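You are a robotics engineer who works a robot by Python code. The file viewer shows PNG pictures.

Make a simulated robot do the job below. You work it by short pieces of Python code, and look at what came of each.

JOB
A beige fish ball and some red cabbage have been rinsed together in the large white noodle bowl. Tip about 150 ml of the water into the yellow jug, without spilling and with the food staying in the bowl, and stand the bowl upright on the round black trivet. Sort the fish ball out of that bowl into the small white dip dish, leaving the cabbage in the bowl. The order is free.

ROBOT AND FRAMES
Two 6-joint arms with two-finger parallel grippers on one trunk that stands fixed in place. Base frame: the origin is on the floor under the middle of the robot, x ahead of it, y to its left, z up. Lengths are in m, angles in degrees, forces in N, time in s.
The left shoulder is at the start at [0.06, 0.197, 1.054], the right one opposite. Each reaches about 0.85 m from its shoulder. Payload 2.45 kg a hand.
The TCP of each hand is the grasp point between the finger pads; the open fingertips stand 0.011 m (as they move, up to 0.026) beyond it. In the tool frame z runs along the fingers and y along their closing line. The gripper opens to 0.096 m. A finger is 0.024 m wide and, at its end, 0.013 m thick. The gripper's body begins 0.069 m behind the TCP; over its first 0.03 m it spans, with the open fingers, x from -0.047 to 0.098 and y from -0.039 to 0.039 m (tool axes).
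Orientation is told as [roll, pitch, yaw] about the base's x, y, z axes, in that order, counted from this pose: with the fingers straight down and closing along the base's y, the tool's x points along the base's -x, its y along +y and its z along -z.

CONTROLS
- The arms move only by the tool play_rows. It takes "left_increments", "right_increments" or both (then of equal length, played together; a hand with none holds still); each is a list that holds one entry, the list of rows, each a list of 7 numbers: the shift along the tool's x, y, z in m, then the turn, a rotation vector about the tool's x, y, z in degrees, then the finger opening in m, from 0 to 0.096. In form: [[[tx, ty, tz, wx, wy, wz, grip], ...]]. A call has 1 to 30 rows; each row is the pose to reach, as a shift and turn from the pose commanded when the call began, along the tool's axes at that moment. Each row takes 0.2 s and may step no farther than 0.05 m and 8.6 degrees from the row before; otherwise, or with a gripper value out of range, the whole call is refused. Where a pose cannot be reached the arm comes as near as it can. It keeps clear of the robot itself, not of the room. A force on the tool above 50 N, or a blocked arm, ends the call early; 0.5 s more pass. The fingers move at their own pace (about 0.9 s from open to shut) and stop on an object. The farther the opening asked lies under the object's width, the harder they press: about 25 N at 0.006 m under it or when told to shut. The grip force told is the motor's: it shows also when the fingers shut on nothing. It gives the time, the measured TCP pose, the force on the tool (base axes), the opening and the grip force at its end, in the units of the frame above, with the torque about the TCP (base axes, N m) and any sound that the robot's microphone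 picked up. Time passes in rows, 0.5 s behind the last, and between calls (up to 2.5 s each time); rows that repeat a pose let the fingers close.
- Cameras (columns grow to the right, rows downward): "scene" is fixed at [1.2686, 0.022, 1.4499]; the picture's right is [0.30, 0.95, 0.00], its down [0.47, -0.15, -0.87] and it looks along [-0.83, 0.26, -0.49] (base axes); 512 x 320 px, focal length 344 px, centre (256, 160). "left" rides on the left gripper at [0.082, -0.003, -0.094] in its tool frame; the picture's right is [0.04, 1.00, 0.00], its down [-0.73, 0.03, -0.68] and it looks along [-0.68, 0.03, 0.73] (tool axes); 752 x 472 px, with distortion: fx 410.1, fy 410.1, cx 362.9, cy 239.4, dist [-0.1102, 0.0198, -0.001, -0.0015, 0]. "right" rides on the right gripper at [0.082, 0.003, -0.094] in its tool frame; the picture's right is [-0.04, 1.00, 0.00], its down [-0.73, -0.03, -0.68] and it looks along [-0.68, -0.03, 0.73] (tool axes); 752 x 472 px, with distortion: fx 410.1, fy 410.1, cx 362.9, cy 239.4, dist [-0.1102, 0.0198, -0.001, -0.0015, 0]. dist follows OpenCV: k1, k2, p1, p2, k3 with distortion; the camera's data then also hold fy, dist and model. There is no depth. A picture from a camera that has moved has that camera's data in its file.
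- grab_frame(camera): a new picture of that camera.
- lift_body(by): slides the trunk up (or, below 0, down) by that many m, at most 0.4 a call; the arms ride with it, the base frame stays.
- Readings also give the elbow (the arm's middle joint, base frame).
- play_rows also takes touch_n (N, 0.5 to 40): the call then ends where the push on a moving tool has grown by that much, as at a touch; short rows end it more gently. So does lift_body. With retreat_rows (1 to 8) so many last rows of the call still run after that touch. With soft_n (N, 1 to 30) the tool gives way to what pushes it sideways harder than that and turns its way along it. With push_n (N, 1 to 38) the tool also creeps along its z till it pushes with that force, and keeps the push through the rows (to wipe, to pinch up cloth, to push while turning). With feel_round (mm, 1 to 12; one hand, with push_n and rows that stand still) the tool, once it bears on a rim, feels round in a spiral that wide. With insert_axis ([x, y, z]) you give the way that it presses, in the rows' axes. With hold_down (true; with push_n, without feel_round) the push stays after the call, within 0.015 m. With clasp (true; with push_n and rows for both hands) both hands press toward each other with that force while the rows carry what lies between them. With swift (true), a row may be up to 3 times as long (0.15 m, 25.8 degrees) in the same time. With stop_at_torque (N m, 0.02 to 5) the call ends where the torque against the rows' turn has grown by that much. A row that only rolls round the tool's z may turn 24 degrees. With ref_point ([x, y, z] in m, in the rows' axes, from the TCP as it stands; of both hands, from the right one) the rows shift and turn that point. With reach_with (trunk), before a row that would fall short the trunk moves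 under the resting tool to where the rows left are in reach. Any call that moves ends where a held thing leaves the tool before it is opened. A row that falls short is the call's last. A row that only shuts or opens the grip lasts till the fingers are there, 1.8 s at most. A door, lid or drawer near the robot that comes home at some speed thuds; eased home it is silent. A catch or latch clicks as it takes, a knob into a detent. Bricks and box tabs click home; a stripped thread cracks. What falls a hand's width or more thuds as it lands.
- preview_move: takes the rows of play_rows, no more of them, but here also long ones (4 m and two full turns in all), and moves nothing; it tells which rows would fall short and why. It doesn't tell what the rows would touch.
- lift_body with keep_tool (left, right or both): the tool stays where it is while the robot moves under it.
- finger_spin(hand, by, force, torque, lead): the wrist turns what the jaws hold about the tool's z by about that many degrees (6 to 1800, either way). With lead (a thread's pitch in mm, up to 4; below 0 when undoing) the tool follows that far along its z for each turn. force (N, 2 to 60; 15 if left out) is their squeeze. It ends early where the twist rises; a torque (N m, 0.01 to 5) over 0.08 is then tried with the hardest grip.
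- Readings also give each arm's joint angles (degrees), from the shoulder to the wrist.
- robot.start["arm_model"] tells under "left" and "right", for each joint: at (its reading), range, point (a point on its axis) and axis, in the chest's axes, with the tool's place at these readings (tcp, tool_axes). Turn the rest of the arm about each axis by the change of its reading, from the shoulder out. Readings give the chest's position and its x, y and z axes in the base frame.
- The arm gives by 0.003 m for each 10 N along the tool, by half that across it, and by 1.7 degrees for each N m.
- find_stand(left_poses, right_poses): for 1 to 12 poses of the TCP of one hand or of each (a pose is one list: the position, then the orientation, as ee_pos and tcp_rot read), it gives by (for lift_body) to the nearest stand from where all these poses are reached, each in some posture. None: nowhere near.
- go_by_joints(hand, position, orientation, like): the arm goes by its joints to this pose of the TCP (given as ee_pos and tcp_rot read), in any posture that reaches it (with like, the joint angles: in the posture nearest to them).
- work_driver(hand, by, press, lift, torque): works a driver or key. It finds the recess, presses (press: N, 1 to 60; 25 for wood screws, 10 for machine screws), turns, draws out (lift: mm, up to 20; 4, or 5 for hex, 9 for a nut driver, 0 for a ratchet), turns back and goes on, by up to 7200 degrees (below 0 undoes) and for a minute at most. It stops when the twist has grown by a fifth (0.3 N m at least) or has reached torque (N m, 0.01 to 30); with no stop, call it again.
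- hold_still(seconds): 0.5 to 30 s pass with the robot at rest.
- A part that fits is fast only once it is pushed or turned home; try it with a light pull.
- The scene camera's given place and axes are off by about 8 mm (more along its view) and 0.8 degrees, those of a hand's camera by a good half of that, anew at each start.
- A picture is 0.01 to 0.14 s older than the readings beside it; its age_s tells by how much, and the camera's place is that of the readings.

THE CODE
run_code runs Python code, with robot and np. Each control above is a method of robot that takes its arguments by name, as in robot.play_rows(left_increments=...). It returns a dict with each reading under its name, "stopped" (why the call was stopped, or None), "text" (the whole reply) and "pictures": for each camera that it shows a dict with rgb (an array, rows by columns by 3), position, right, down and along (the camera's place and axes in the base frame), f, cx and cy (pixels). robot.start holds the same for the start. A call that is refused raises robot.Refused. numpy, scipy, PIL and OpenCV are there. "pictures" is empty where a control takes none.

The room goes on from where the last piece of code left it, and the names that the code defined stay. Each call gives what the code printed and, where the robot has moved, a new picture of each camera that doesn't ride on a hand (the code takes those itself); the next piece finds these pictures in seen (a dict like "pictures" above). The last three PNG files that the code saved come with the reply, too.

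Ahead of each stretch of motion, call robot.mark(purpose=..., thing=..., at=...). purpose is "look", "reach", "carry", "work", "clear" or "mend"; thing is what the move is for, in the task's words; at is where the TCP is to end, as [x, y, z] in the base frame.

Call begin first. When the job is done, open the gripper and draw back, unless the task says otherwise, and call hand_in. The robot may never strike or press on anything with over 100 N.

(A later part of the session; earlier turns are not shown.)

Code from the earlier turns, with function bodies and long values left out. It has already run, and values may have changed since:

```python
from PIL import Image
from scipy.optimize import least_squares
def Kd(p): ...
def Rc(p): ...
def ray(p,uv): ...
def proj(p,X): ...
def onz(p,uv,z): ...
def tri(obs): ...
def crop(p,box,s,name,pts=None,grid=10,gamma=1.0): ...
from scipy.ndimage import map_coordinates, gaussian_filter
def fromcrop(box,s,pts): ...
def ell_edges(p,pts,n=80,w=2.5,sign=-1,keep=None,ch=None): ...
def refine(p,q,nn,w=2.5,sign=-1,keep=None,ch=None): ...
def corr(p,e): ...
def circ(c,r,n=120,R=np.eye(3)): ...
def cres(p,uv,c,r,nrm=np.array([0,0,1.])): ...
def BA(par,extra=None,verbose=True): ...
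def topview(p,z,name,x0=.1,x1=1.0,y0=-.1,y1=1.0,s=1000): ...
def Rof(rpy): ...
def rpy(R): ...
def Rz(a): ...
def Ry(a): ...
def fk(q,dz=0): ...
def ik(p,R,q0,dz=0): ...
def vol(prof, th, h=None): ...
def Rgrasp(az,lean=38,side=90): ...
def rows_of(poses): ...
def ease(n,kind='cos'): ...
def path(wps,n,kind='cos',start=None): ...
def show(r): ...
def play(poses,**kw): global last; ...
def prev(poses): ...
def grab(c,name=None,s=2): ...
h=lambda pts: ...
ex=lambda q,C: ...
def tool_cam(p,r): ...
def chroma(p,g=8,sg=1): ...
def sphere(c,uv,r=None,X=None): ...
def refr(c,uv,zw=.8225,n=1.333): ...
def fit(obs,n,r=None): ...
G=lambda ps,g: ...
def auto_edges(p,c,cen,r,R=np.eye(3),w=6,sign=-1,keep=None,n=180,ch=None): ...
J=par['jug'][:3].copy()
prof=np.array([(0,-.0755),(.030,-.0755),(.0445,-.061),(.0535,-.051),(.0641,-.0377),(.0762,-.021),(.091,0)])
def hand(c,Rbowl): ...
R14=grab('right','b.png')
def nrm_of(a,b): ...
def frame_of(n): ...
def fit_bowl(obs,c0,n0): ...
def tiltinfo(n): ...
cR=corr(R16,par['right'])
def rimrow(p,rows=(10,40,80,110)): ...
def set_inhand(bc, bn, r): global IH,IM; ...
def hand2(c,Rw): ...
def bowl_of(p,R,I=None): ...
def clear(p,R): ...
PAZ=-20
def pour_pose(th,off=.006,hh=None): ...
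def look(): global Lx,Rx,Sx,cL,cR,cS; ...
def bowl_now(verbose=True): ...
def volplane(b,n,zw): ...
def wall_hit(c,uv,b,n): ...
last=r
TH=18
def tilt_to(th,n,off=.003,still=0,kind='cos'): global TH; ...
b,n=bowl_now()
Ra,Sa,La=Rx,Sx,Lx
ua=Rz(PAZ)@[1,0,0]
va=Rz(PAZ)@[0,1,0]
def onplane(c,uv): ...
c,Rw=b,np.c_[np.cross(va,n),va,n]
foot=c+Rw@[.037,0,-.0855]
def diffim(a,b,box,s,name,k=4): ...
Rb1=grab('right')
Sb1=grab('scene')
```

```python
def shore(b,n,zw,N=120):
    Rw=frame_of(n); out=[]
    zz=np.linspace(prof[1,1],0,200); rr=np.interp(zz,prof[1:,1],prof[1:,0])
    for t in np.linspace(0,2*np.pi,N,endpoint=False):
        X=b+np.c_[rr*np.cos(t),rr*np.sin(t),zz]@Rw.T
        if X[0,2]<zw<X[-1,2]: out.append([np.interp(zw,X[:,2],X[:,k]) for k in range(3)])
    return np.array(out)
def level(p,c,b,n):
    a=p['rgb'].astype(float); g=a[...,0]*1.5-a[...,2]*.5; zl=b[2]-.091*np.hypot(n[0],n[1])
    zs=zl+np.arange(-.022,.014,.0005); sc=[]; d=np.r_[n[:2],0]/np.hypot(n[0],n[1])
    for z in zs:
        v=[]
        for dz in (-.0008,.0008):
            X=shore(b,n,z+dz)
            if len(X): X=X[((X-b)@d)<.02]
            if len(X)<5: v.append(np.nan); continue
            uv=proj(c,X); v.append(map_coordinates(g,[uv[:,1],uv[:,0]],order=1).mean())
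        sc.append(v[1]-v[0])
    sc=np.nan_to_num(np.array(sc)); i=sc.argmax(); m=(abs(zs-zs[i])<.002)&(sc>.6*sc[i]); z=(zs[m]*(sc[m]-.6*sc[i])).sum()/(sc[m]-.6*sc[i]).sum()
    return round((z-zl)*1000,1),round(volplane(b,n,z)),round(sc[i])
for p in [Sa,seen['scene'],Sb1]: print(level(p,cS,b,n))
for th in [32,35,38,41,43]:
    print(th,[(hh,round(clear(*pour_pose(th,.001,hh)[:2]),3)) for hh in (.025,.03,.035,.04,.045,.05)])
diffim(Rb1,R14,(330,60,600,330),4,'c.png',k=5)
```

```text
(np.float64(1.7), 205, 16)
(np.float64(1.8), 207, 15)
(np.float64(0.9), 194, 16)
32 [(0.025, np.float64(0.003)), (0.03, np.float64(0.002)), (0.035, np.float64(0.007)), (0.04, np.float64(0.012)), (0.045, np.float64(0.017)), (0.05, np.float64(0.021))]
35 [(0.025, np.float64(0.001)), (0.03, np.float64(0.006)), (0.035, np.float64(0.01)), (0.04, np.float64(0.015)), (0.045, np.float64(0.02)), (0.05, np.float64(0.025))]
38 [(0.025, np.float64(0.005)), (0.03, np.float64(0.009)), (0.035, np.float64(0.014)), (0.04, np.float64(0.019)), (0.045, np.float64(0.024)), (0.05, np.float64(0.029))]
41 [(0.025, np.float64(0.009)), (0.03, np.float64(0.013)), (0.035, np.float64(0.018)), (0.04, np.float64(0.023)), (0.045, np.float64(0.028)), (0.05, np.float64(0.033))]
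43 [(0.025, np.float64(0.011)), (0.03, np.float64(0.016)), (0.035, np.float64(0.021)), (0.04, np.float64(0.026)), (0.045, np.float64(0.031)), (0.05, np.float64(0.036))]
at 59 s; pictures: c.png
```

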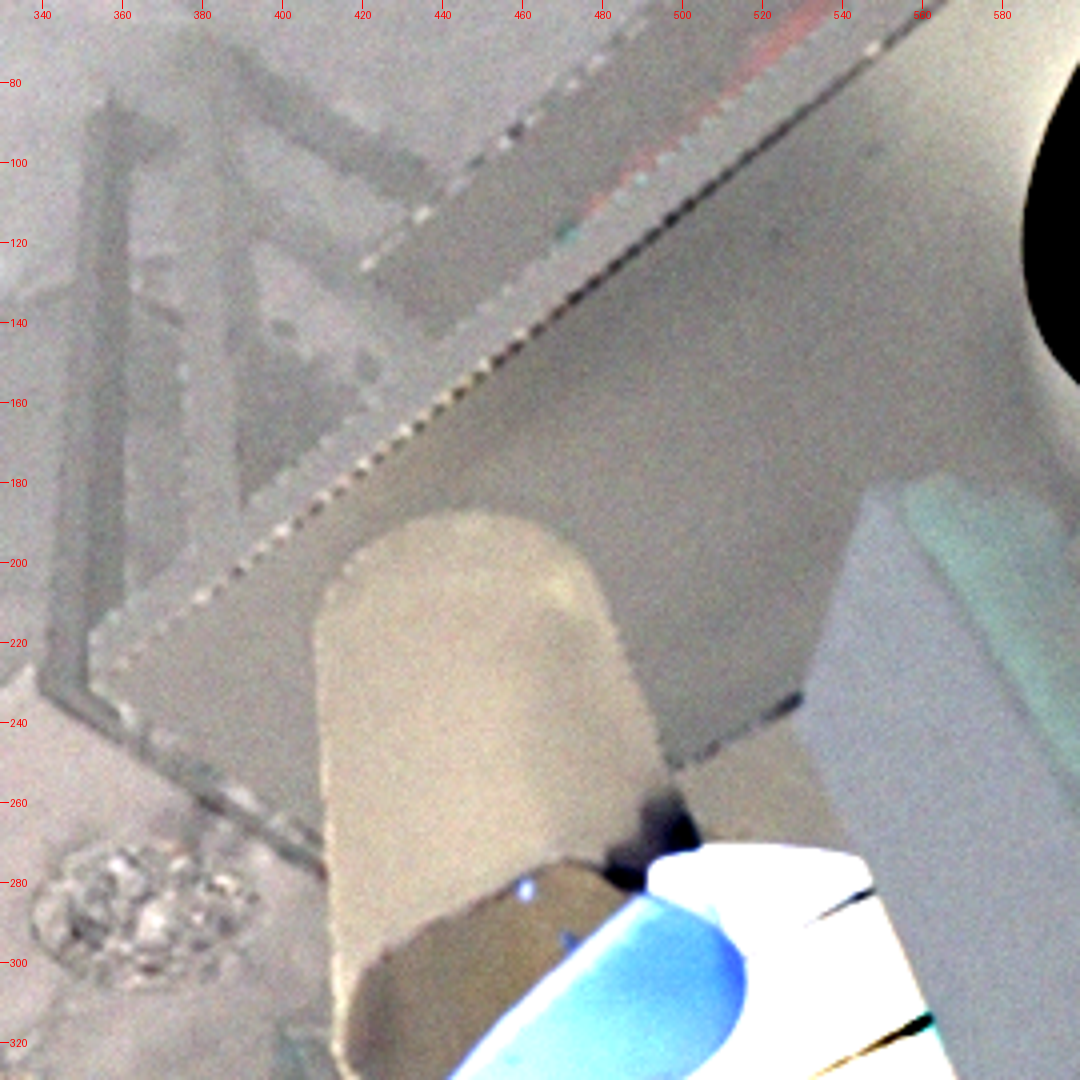

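```python
def pour_pose(th,off=.001,hh=None):
    if hh is None: hh=np.interp(th,[10,22,26,30,32,35,38,41,43,46],[.10,.074,.063,.052,.047,.042,.037,.033,.030,.027])
    Rw=Rz(PAZ)@Ry(th); lip=J+Rz(PAZ)@[off,0,hh]; return hand2(lip-Rw@[.0952,0,0],Rw)
s=ease(8); ps=[pour_pose(32+6*t,.002,hh) for t,hh in zip(s,[.0555,.051,.046,.043,.041,.039,.0375,.037])]
print(min(clear(p,R) for p,R,_ in ps))
play(ps); TH=38; OFF=.002
c,Rw=bowl_of(np.array(last['left_ee_pos']),Rof(last['left_tcp_rot']),IM)
fr=[]
for i in range(2): fr.append((grab('scene'),grab('right')))
r=robot.hold_still(seconds=1.5); last=r; show(r); print(r['left_mean force'])
look(); b,n=bowl_now(); fr.append((Sx,Rx))
for p,_ in fr: print(level(p,cS,b,n))
def strip(ps,box,s,name): 
    Image.fromarray(np.concatenate([np.array(Image.fromarray(p['rgb']).crop(box).resize(((box[2]-box[0])*s,(box[3]-box[1])*s),Image.BICUBIC)) for p in ps],1)).save(name)
strip([f[0] for f in fr],(190,115,320,320),4,'c.png'); strip([f[1] for f in fr],(370,150,550,380),3,'b.png')
```

```text
0.016208773484607197
t 63.9 stop None | [0.5985, 0.2388, 1.1219] [-7.8, 0.7, 70.6] F [0.1, -0.2, -6.1] M [0.13, 0.31, 0.02] open 0.0122 24.9 q [-5.4, 36.5, 0.0, 52.1, -17.3, 85.8, 75.2]
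  > left joints allow a turn about the tool's z of: [240.0, -90.0]
  err [ 0.002  -0.0025 -0.0006] [-0.26  0.01  0.25]
t 66.2 stop None | [0.5987, 0.2389, 1.1221] [-7.9, 0.8, 70.7] F [-0.5, -0.4, -6.4] M [0.12, 0.29, -0.02] open 0.0122 24.5 q [-5.3, 36.4, 0.0, 52.2, -17.3, 85.7, 75.2]
[-0.03, 0.14, -6.27]
Traceback (most recent call last):
  File "code32", line 8, in fit_bowl
    s=least_squares(f,np.r_[c0,n0[:2]/n0[2]],loss='soft_l1',x_scale=[.001]*3+[.01]*2)
  File "code32", line 7, in f
    def f(x): return np.concatenate([cres(c,e,x[:3],.0952,nrm_of(x[3],x[4]))*w for c,e,w in obs])
                                     ~~~~^^^^^^^^^^^^^^^^^^^^^^^^^^^^^^^^^^^
  File "code5", line 10, in cres
    v=ray(p,uv); t=((c-p['position'])@nrm)/(v@nrm); X=p['position']+v*t[:,None]
  File "code2", line 12, in ray
    n=cv2.undistortPointsIter(uv,K,d,None,None,(3,100,1e-9)).reshape(-1,2) if hasattr(cv2,'undistortPointsIter') else cv2.undistortPoints(uv,K,d).reshape(-1,2)
      ~~~~~~~~~~~~~~~~~~~~~~~^^^^^^^^^^^^^^^^^^^^^^^^^^^^^^^
cv2.error: OpenCV(4.12.0) /io/opencv/modules/calib3d/src/undistort.dispatch.cpp:347: error: (-215:Assertion failed) CV_IS_MAT(_src) && CV_IS_MAT(_dst) && (_src->rows == 1 || _src->cols == 1) && (_dst->rows == 1 || _dst->cols == 1) && _src->cols + _src->rows - 1 == _dst->rows + _dst->cols - 1 && (CV_MAT_TYPE(_src->type) == CV_32FC2 || CV_MAT_TYPE(_src->type) == CV_64FC2) && (CV_MAT_TYPE(_dst->type) == CV_32FC2 || CV_MAT_TYPE(_dst->type) == CV_64FC2) in function 'cvUndistortPointsInternal'
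at 67 s; pictures: scene, a.png, b.png, c.png
```

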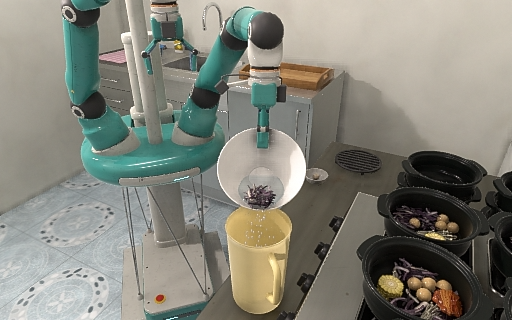

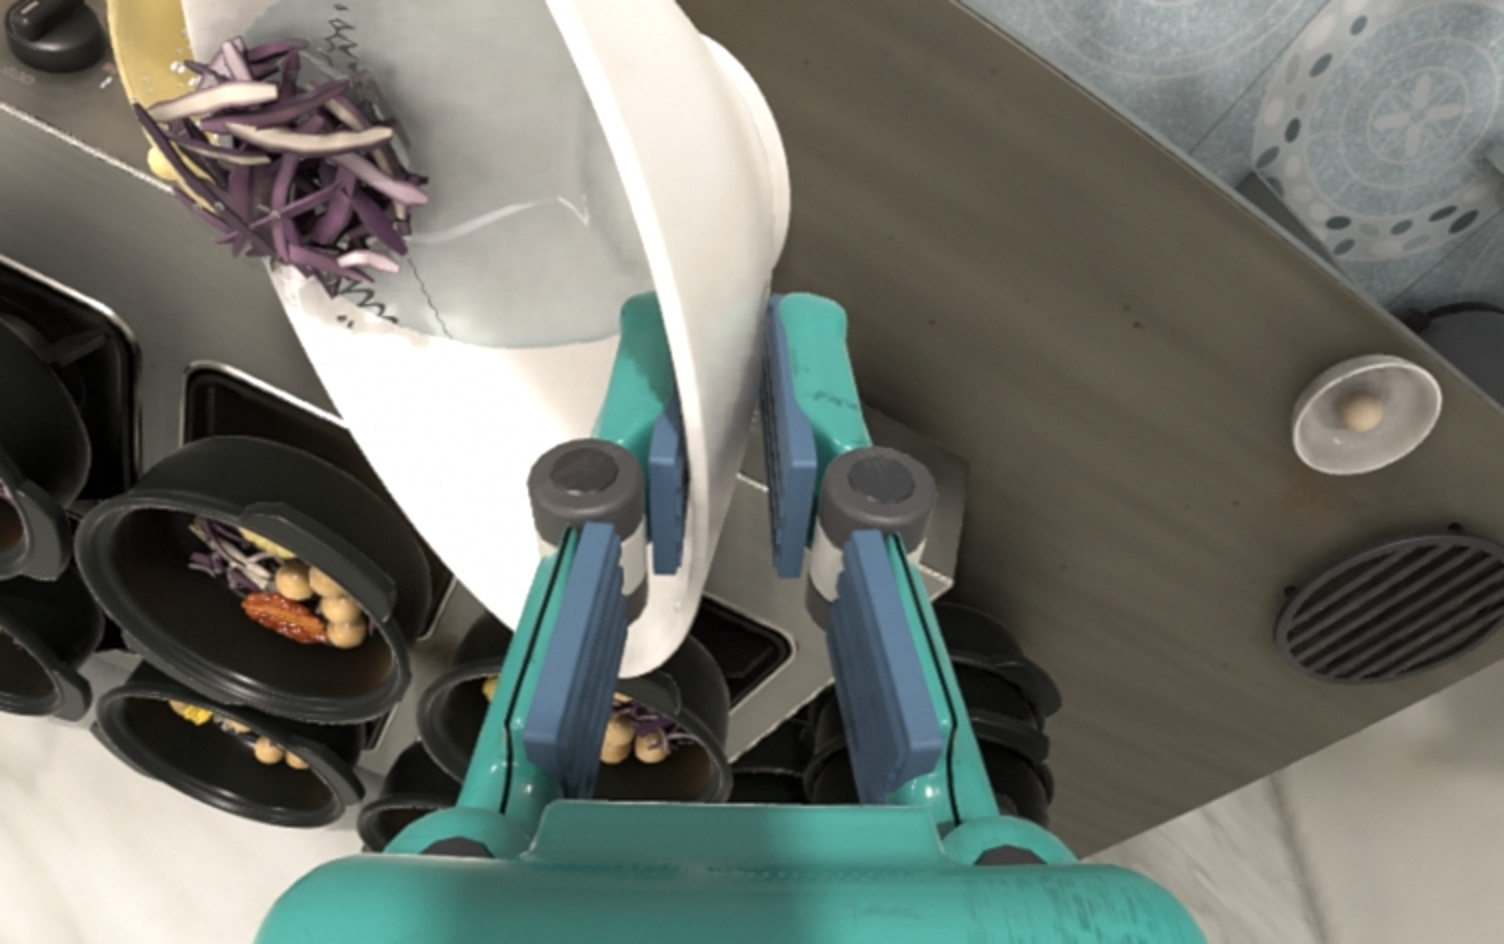

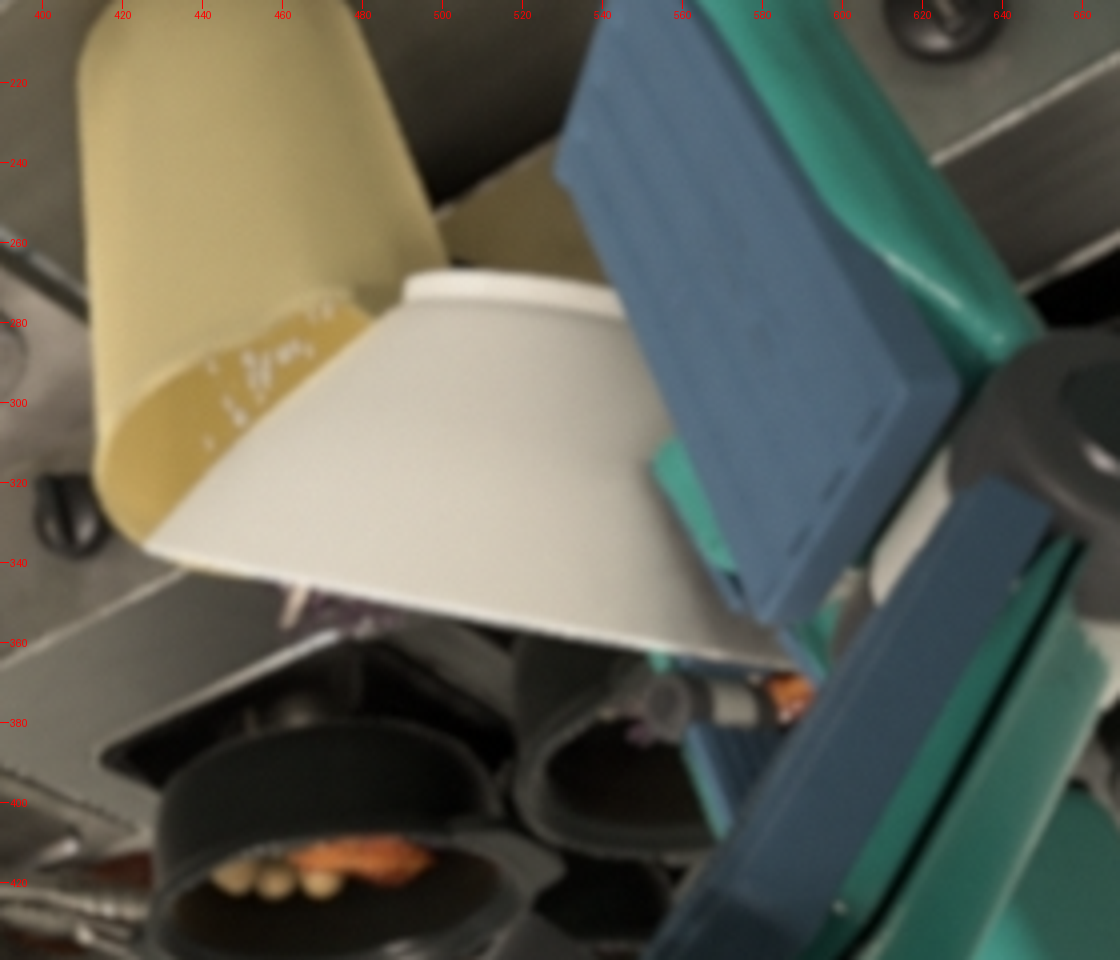

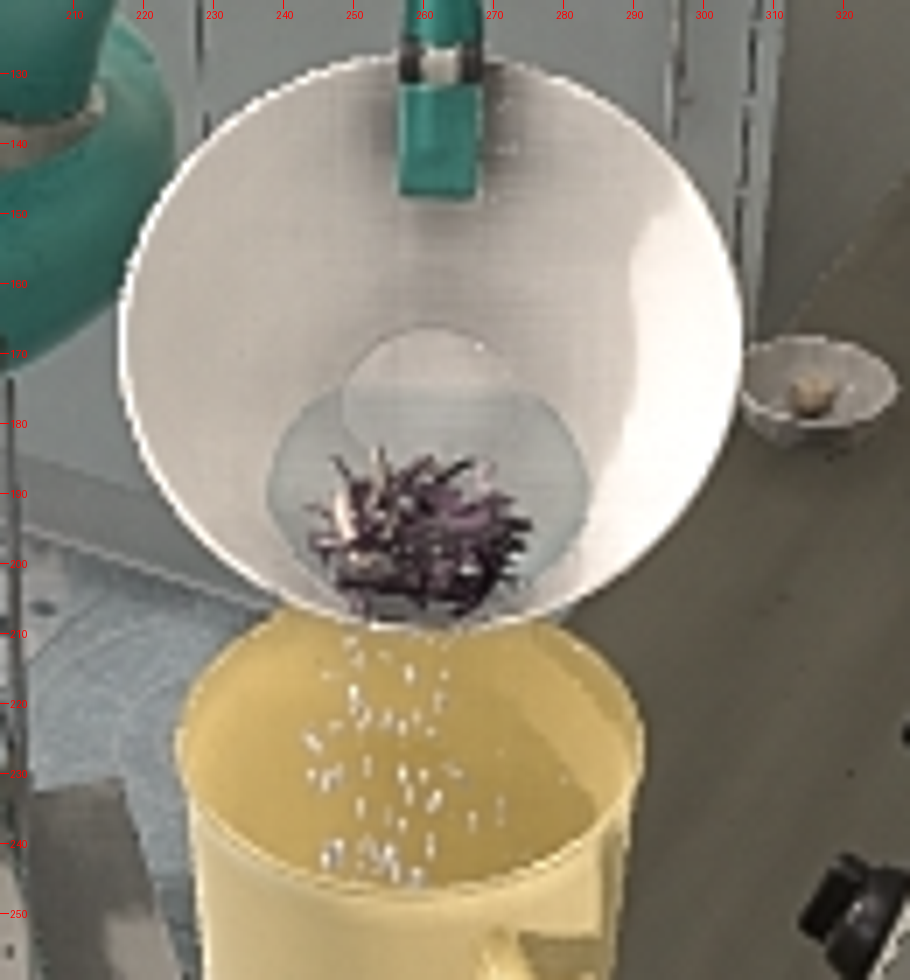

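```python
def bowl_now(verbose=True):
    c,Rw=bowl_of(np.array(last['left_ee_pos']),Rof(last['left_tcp_rot']),IM)
    eS=auto_edges(Sx,cS,c,.0952,Rw,w=2.5,keep=lambda a:not(240<a[0]<280) and not(a[0]>298 and a[1]>162),n=100)
    eL=auto_edges(Lx,cL,c,.0952,Rw,w=7,keep=lambda a:a[0]<250 and a[1]>145,n=140)
    obs=[(cS,eS,1),(cL,eL,.4)]
    b,n,sd=fit_bowl([o for o in obs if len(o[1])],c,Rw[:,2])
    d=np.array([0,0,-1.]); d-=n*(d@n); d/=np.linalg.norm(d)
    if verbose: print('pred',c,tiltinfo(Rw[:,2]),'fit',b,tiltinfo(n),round(sd,2),'lip-J',b+.0952*d-J)
    return b,n
b,n=bowl_now(); fr.append((Sx,Rx))
for p in [f[0] for f in fr]+[seen['scene']]: print(level(p,cS,b,n))
def strip(ps,box,s,name): 
    Image.fromarray(np.concatenate([np.array(Image.fromarray(p['rgb']).crop(box).resize(((box[2]-box[0])*s,(box[3]-box[1])*s),Image.BICUBIC)) for p in ps],1)).save(name)
strip([f[0] for f in fr]+[seen['scene']],(205,150,310,290),4,'c.png'); strip([f[1] for f in fr],(370,150,550,380),3,'b.png')
# floor circle and shore
fc=fromcrop((200,120),7,[(350,375),(370,348),(400,332),(430,327),(465,334),(492,350),(510,375)])
s=least_squares(lambda x:cres(cS,fc,b+x[0]*n,x[1],n),[-.075,.03]); print('floor',s.x)
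sh=fromcrop((200,120),7,[(266,495),(275,450),(300,412),(335,388),(380,388),(430,388),(480,388),(520,390),(560,425),(587,480),(575,530),(275,535)])
zl=b[2]-.091*np.hypot(*n[:2]); print((wall_hit(cS,sh,b,n)[:,2]-zl)*1000)
print('L',(wall_hit(cL,h([(400,330),(450,340),(520,348),(580,344),(612,338)]),b,n)[:,2]-zl)*1000)
lip=b+.0952*np.cross(va,n)
for o in [((262,196),h([(285,165)])[0]),((248.5,189.5),h([(275,93)])[0]),((268,187),h([(395,266)])[0])]:
    X,e=tri([(cS,o[0]),(cL,o[1])]); print('cab',(X-lip)@ua,(X-lip)@va,(X-lip)[2],e)
```

```text
pred [0.6692 0.2123 1.0838] (37.32, -19.9) fit [0.6695 0.2157 1.0836] (37.17, -19.6) 0.24 lip-J [0.0054 0.0004 0.0403]
(np.float64(-14.5), 10, 40)
(np.float64(-15.2), 9, 40)
(np.float64(-15.1), 9, 38)
(np.float64(-15.2), 9, 40)
floor [-0.0708  0.0292]
[ 0.7814  1.0422  1.8057  1.4006 -0.0169  0.2657  0.5725  0.7521  0.6311  1.0168 -0.1227  0.8597]
L [2.3985 1.8774 1.904  2.0069 2.37  ]
cab -0.027929909438594996 0.001078902415975293 0.012678476197522048 [array([-1.8,  0.6]), array([2.3, 7.7])]
cab -0.037772672510864184 -0.02409133368568774 0.022593584425254276 [array([-0.1,  0. ]), array([0.2, 0.5])]
cab -0.05591710114484504 0.017754560395963237 0.01903161136034326 [array([ 0.6, -0.3]), array([-0.7, -2.7])]
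at 67 s; pictures: c.png, b.png
```

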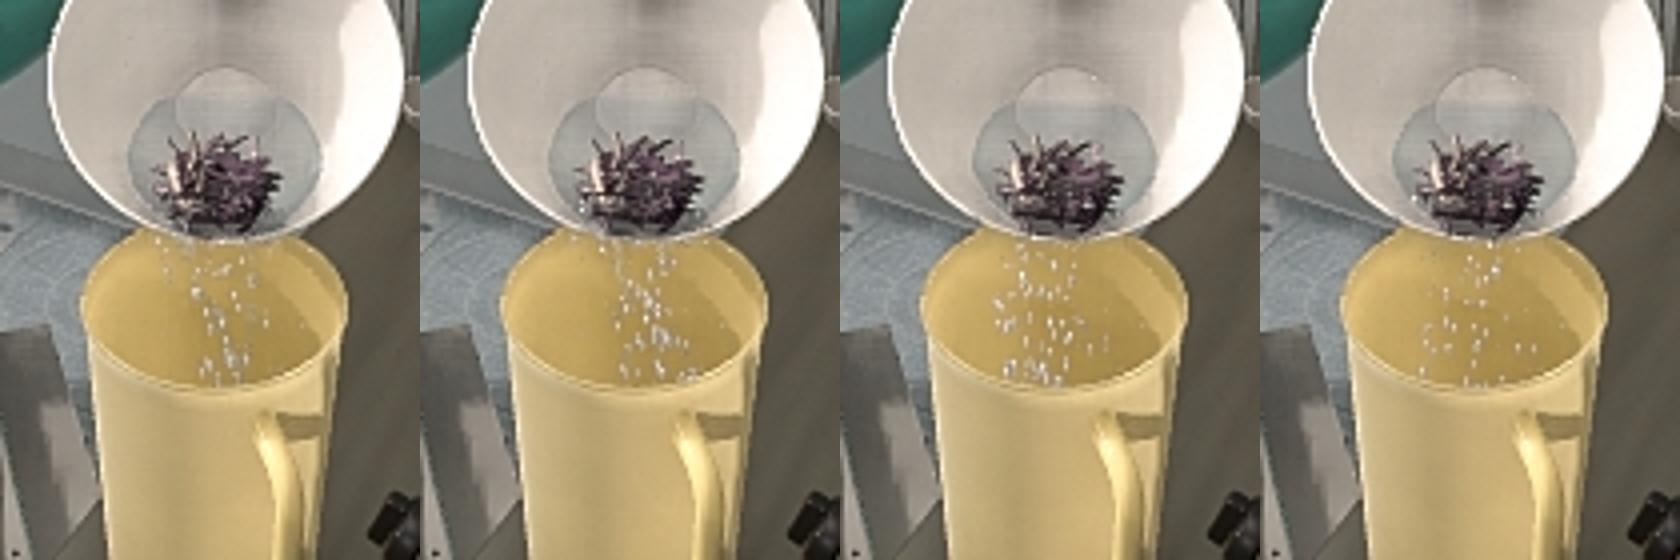

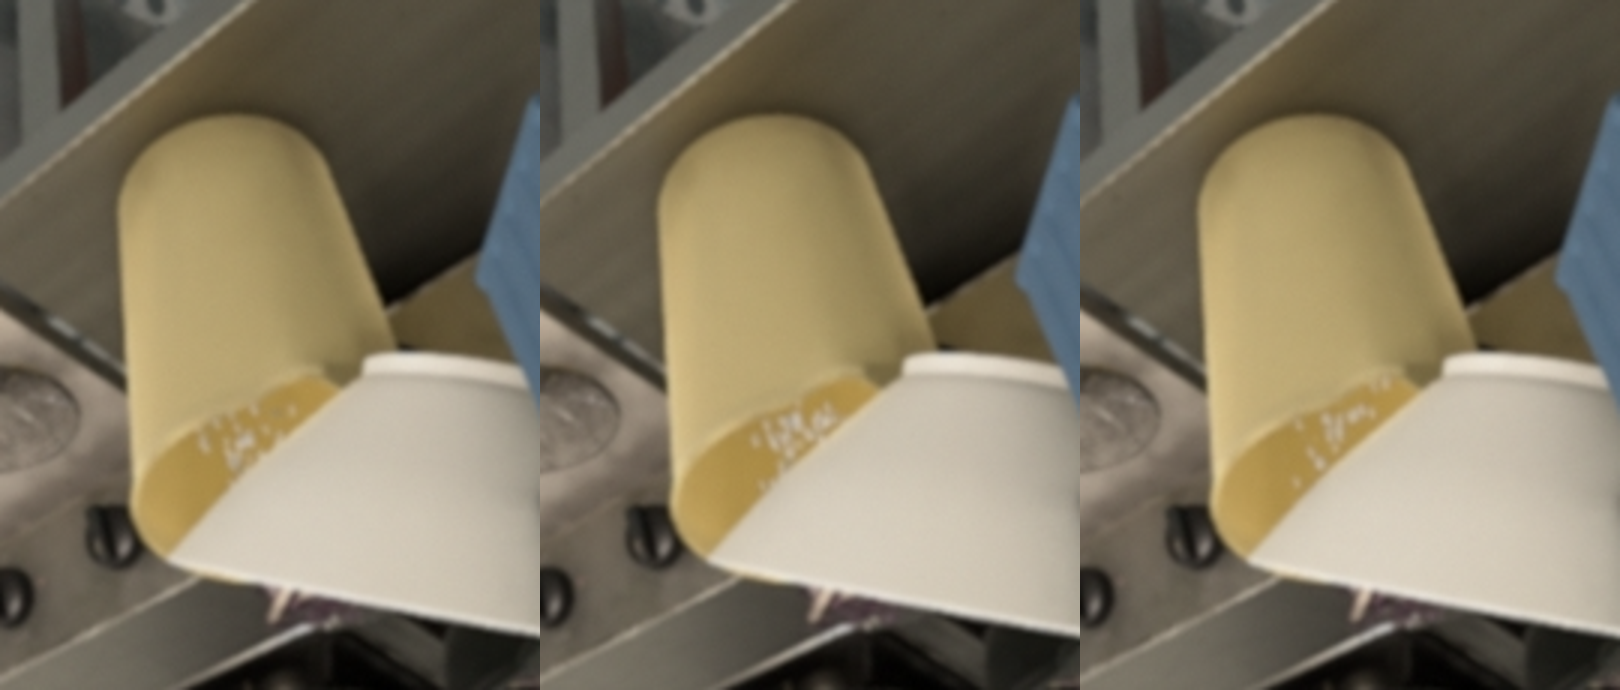

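```python
prof=np.array([(0,-.0725),(.030,-.0725),(.0435,-.061),(.053,-.051),(.0641,-.0377),(.0762,-.021),(.091,0)])
def level(p,c,b,n,lo=-.004,hi=.007):
    a=p['rgb'].astype(float); g=a[...,0]*1.5-a[...,2]*.5; zl=b[2]-.091*np.hypot(n[0],n[1])
    zs=zl+np.arange(lo,hi,.0003); sc=[]; d=np.r_[n[:2],0]/np.hypot(n[0],n[1])
    for z in zs:
        v=[]
        for dz in (-.0008,.0008):
            X=shore(b,n,z+dz,240)
            if len(X): X=X[((X-b)@d)<.01]
            if len(X)<5: v.append(np.nan); continue
            uv=proj(c,X); v.append(map_coordinates(g,[uv[:,1],uv[:,0]],order=1).mean())
        sc.append(v[1]-v[0])
    sc=np.nan_to_num(np.array(sc)); i=sc.argmax(); m=(abs(zs-zs[i])<.002)&(sc>.6*sc[i]); z=(zs[m]*(sc[m]-.6*sc[i])).sum()/(sc[m]-.6*sc[i]).sum()
    return round(float(z-zl)*1000,1),round(volplane(b,n,z)),round(sc[i])
for p in [f[0] for f in fr]: print(level(p,cS,b,n))
print('start',volplane(np.array([.6578,.2201,1.1018]),Rz(-19.2)@Ry(17.79)@[0,0,1],1.0585),vol(prof,0,-.040))
r=robot.hold_still(seconds=3); last=r; show(r); print(r['left_mean force'])
look(); b,n=bowl_now(); print(level(Sx,cS,b,n))
```

```text
(4.4, 138, 15)
(4.0, 133, 16)
(2.0, 112, 18)
start 203.15456975881764 237.54835213363646
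t 73.0 stop None | [0.5986, 0.2389, 1.1222] [-7.9, 0.8, 70.7] F [-0.5, -0.7, -5.7] M [0.14, 0.3, 0.02] open 0.0122 25.5 q [-5.3, 36.4, 0.0, 52.2, -17.3, 85.7, 75.2]
[0.01, -0.02, -6.2]
pred [0.6691 0.2123 1.0839] (37.32, -19.9) fit [0.6695 0.2157 1.0837] (37.12, -19.7) 0.23 lip-J [0.0054 0.0003 0.0405]
(-0.1, 91, 20)
at 74 s; pictures: scene, a.png, b.png, c.png
```

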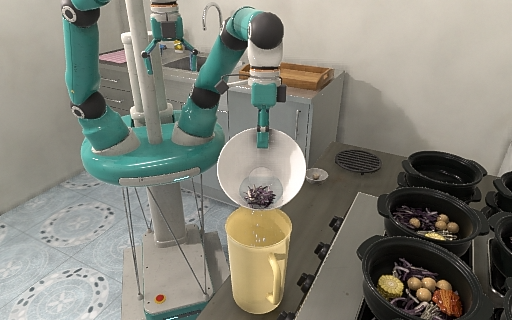

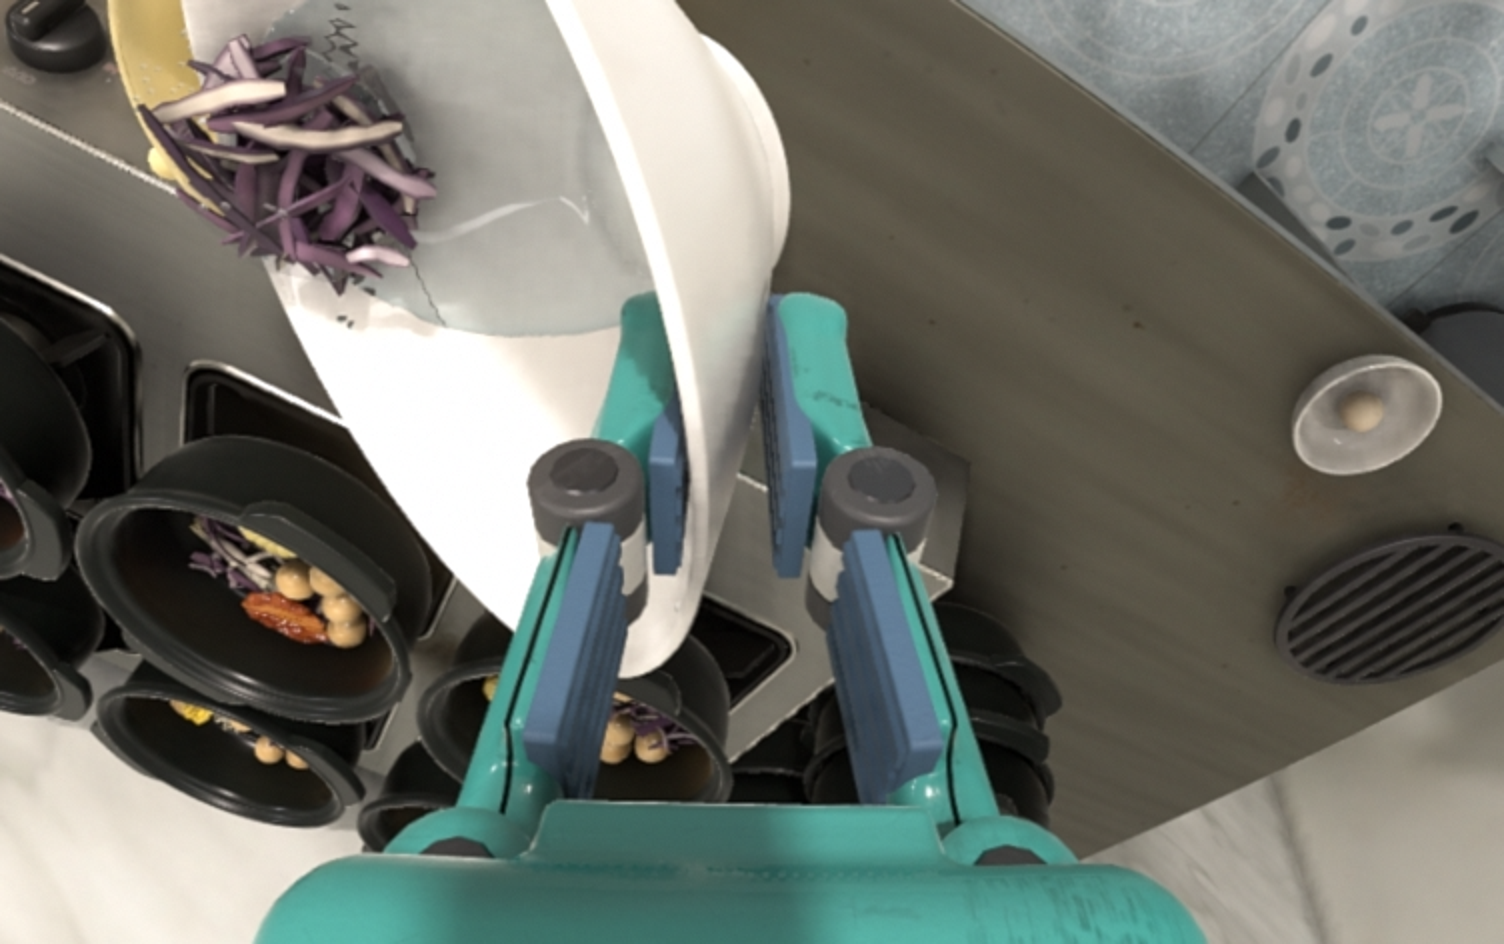

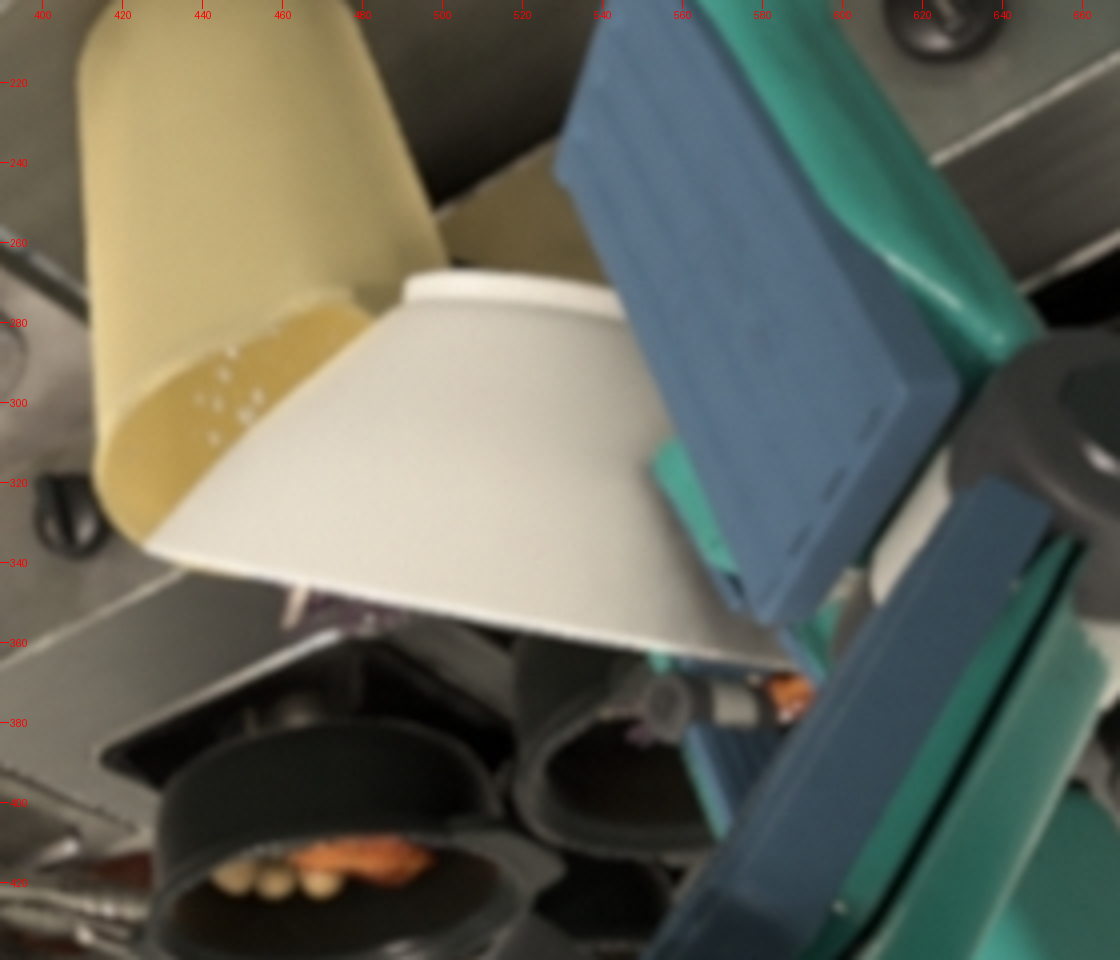

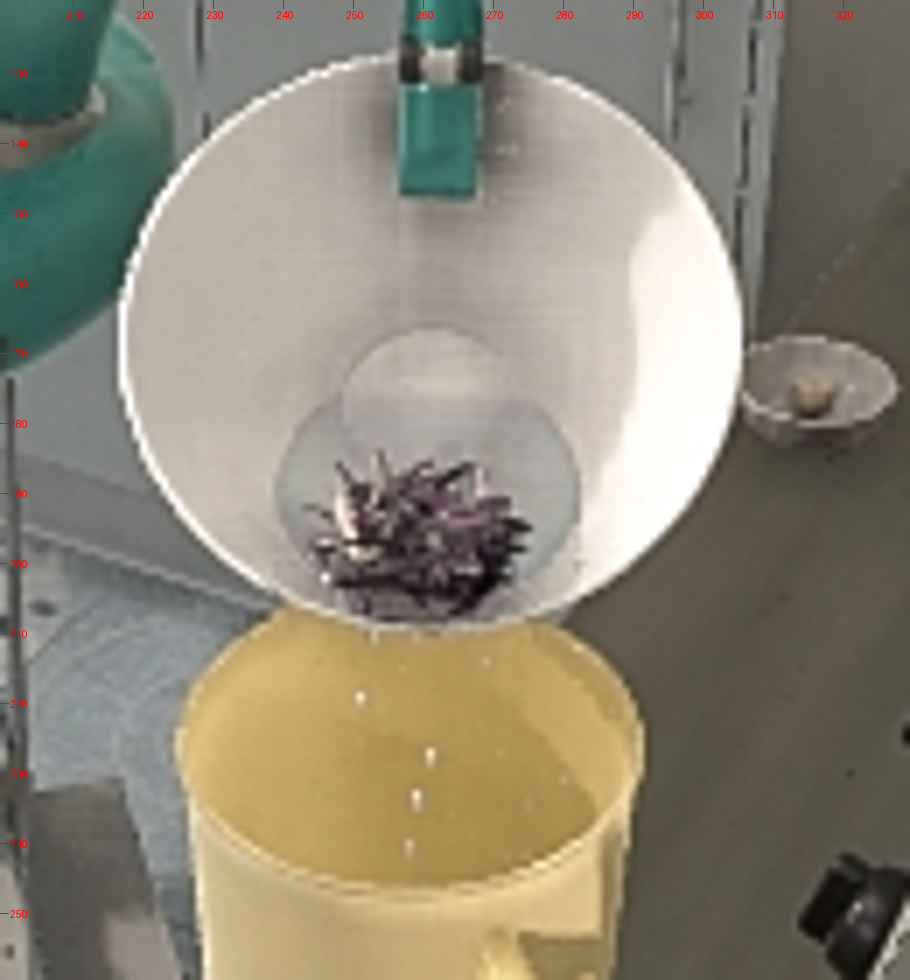

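```python
tilt_to(41.4,12,off=.000)
fr=[(grab('scene'),grab('right'))]
r=robot.hold_still(seconds=3); last=r; show(r); print(r['left_mean force'])
look(); b,n=bowl_now(); print(level(fr[0][0],cS,b,n),level(Sx,cS,b,n))
strip([fr[0][0],Sx],(195,115,325,290),6,'c.png'); strip([fr[0][1],Rx],(370,150,550,380),4,'b.png')
```

```text
t 79.4 stop None | [0.6025, 0.2399, 1.1277] [-4.6, 0.5, 70.7] F [0.4, -0.3, -6.3] M [0.12, 0.27, 0.03] open 0.0122 24.5 q [-6.0, 41.1, 0.0, 42.6, -18.5, 93.6, 74.4]
  > left joints allow a turn about the tool's z of: [240.0, -90.0]
  err [0.002  0.     0.0011] [-0.16 -0.24  0.32]
mean None
t 82.8 stop None | [0.6021, 0.2385, 1.1286] [-4.6, 0.5, 70.7] F [0.1, -0.6, -5.3] M [0.08, 0.27, -0.02] open 0.0122 24.8 q [-6.1, 41.3, 0.0, 42.2, -18.5, 93.7, 74.3]
[-0.02, -0.03, -5.86]
pred [0.6704 0.2128 1.0861] (40.63, -20.2) fit [0.6707 0.2159 1.0853] (40.36, -20.8) 0.2 lip-J [0.0029 0.0003 0.0378]
(2.2, 80, 19) (-0.3, 58, 20)
at 84 s; pictures: scene, a.png, c.png, b.png
```

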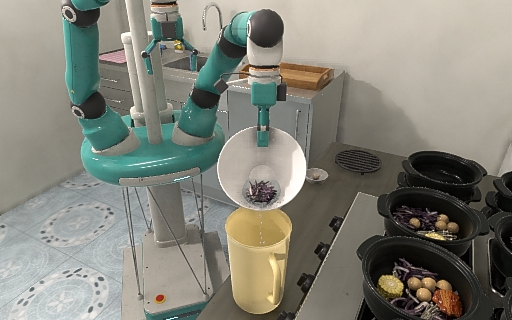

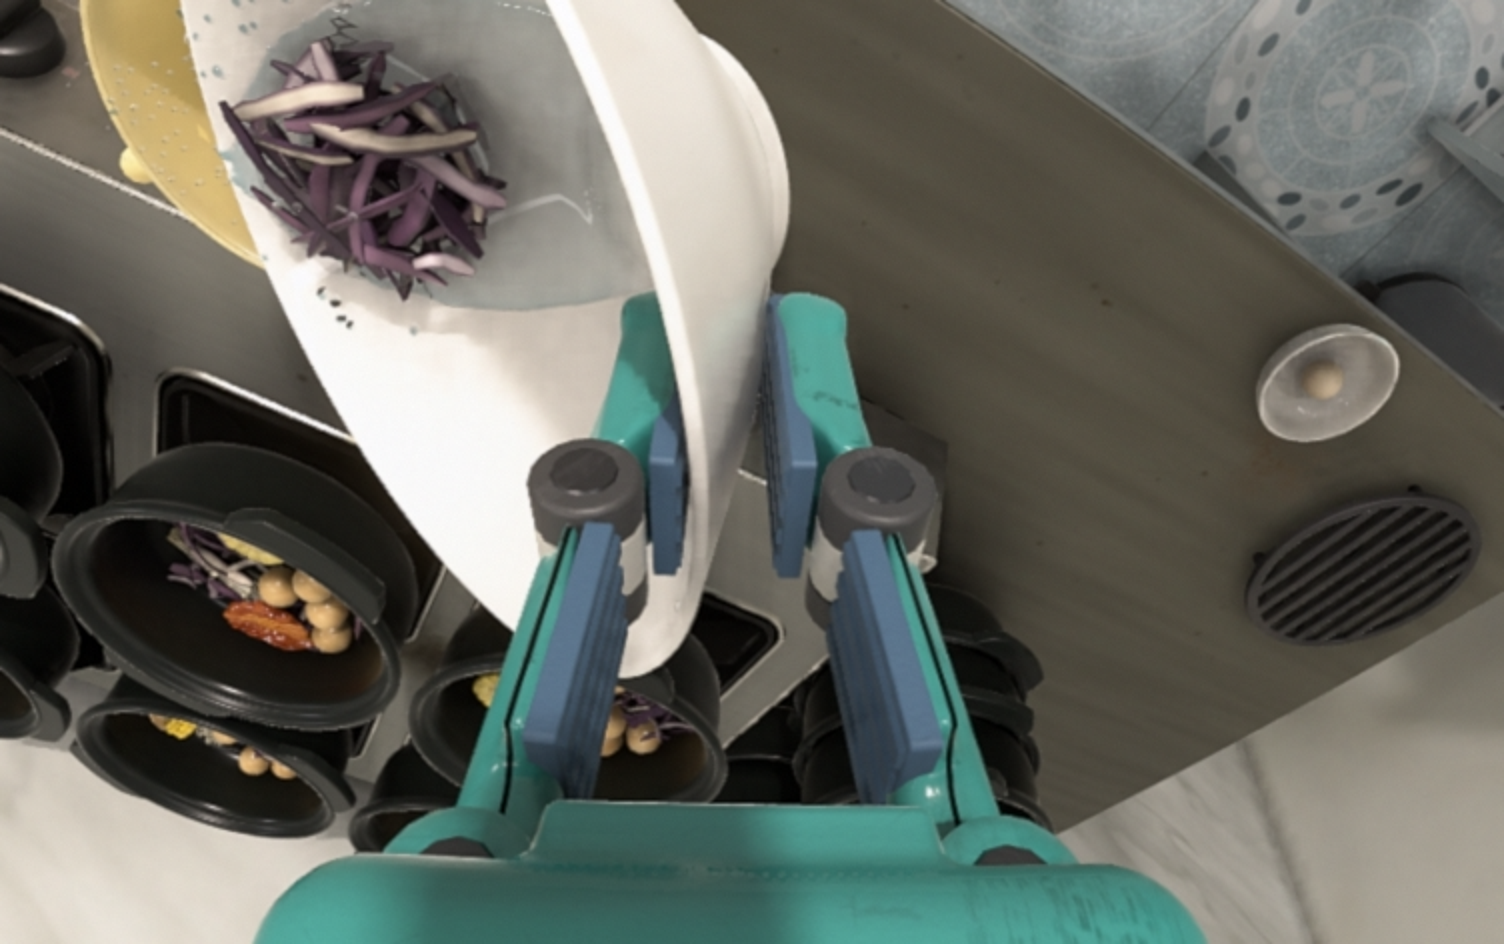

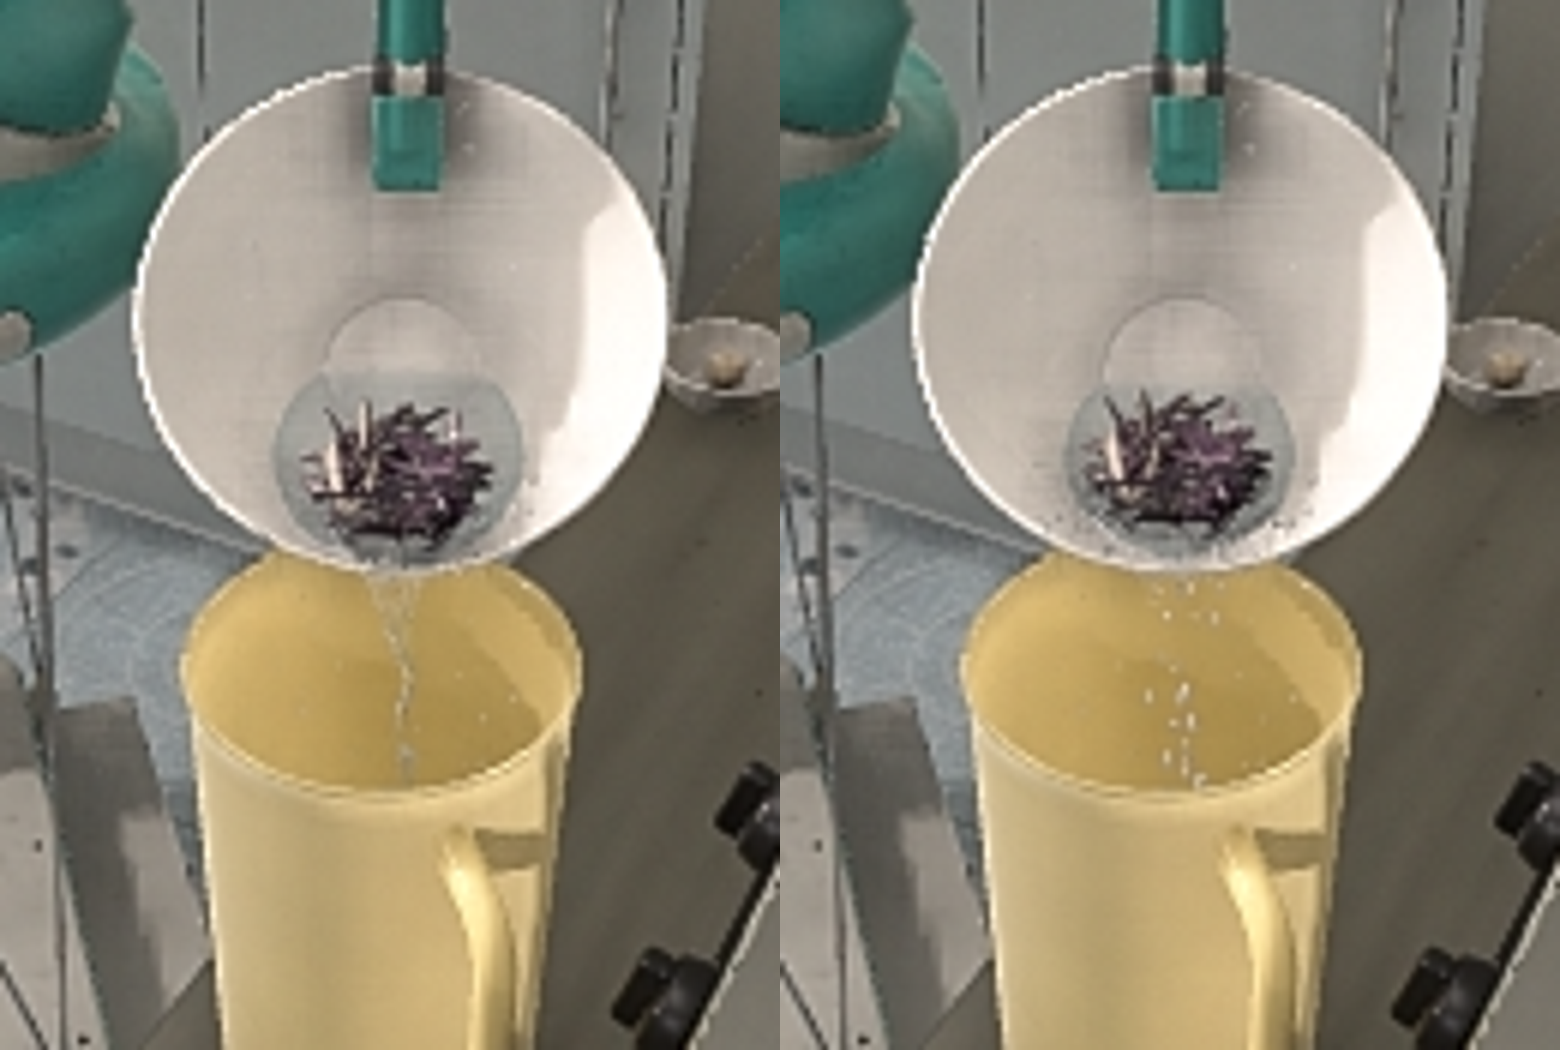

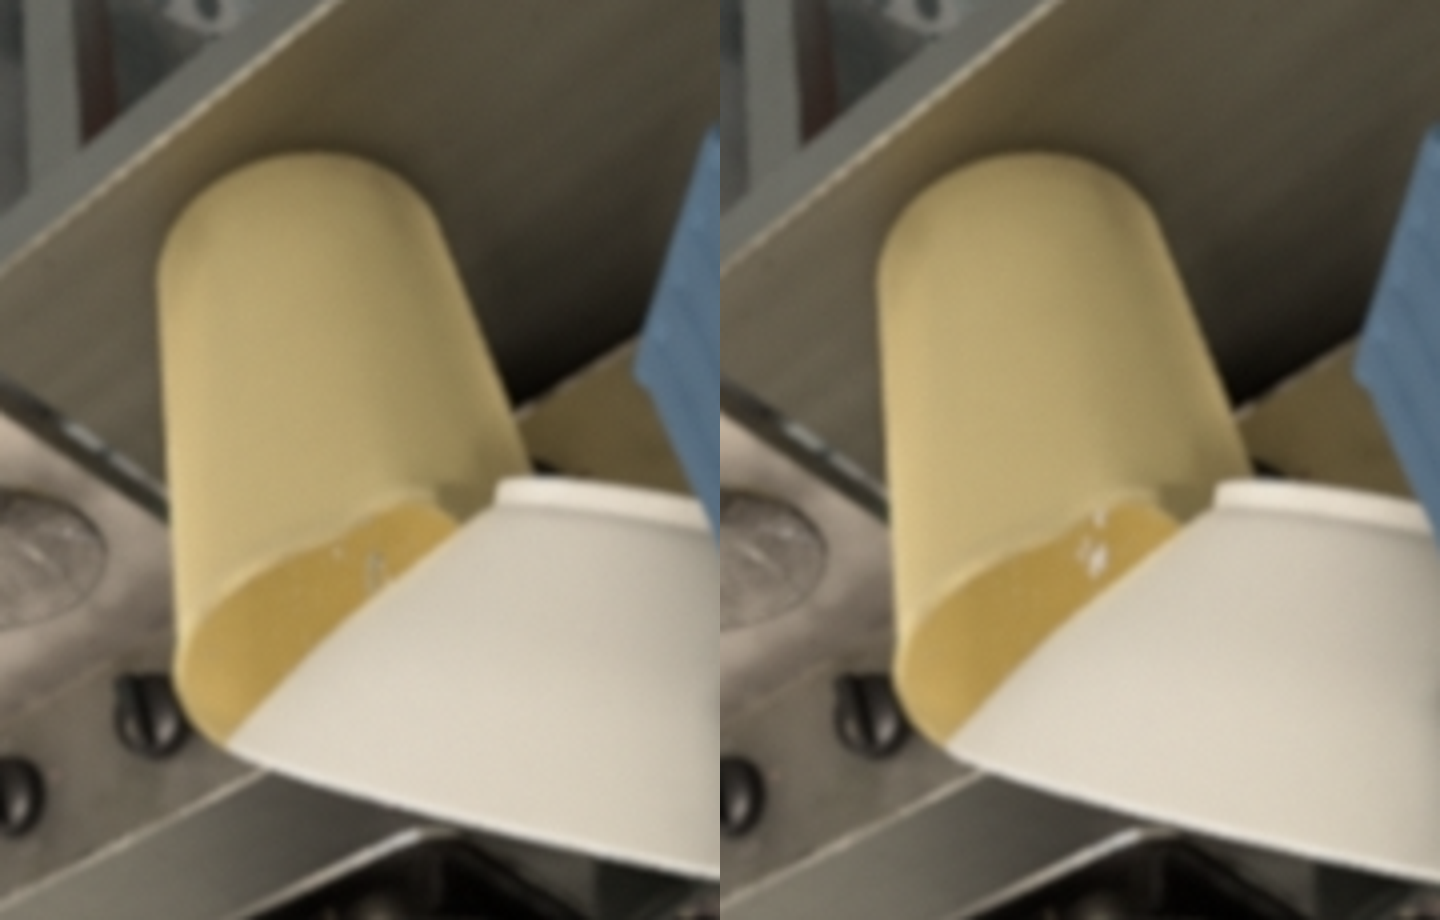

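```python
robot.mark(purpose='work',thing='large white noodle bowl',at=[float(x) for x in pour_pose(18,0)[0]])
tilt_to(18,10,off=.000)
r=robot.hold_still(seconds=4); last=r; show(r); print(r['left_mean force'])
look(); b,n=bowl_now(); print(level(Sx,cS,b,n,-.04,-.02))
```

```text
t 86.5 stop None | [0.5712, 0.2491, 1.1112] [-27.3, 0.5, 70.4] F [0.3, 0.2, -5.7] M [0.1, 0.37, -0.01] open 0.0122 24.6 q [-0.7, 16.7, 0.0, 88.5, -11.9, 49.6, 72.3]
  > left joints allow a turn about the tool's z of: [240.0, -100.0]
  err [ 0.0001 -0.0014  0.0005] [0.19 0.39 0.22]
mean None
t 90.5 stop None | [0.5704, 0.2486, 1.1116] [-27.6, 0.5, 70.4] F [0.2, -0.1, -5.8] M [0.13, 0.41, 0.0] open 0.0122 24.9 q [-0.7, 16.5, 0.0, 88.7, -11.9, 49.4, 72.3]
[0.09, 0.01, -5.73]
pred [0.6489 0.2192 1.101 ] (17.63, -21.3) fit [0.6503 0.2223 1.1007] (17.52, -20.2) 0.18 lip-J [-0.0001  0.0011  0.0863]
(-25.8, 102, 12)
at 92 s; pictures: scene, a.png, b.png, c.png
```

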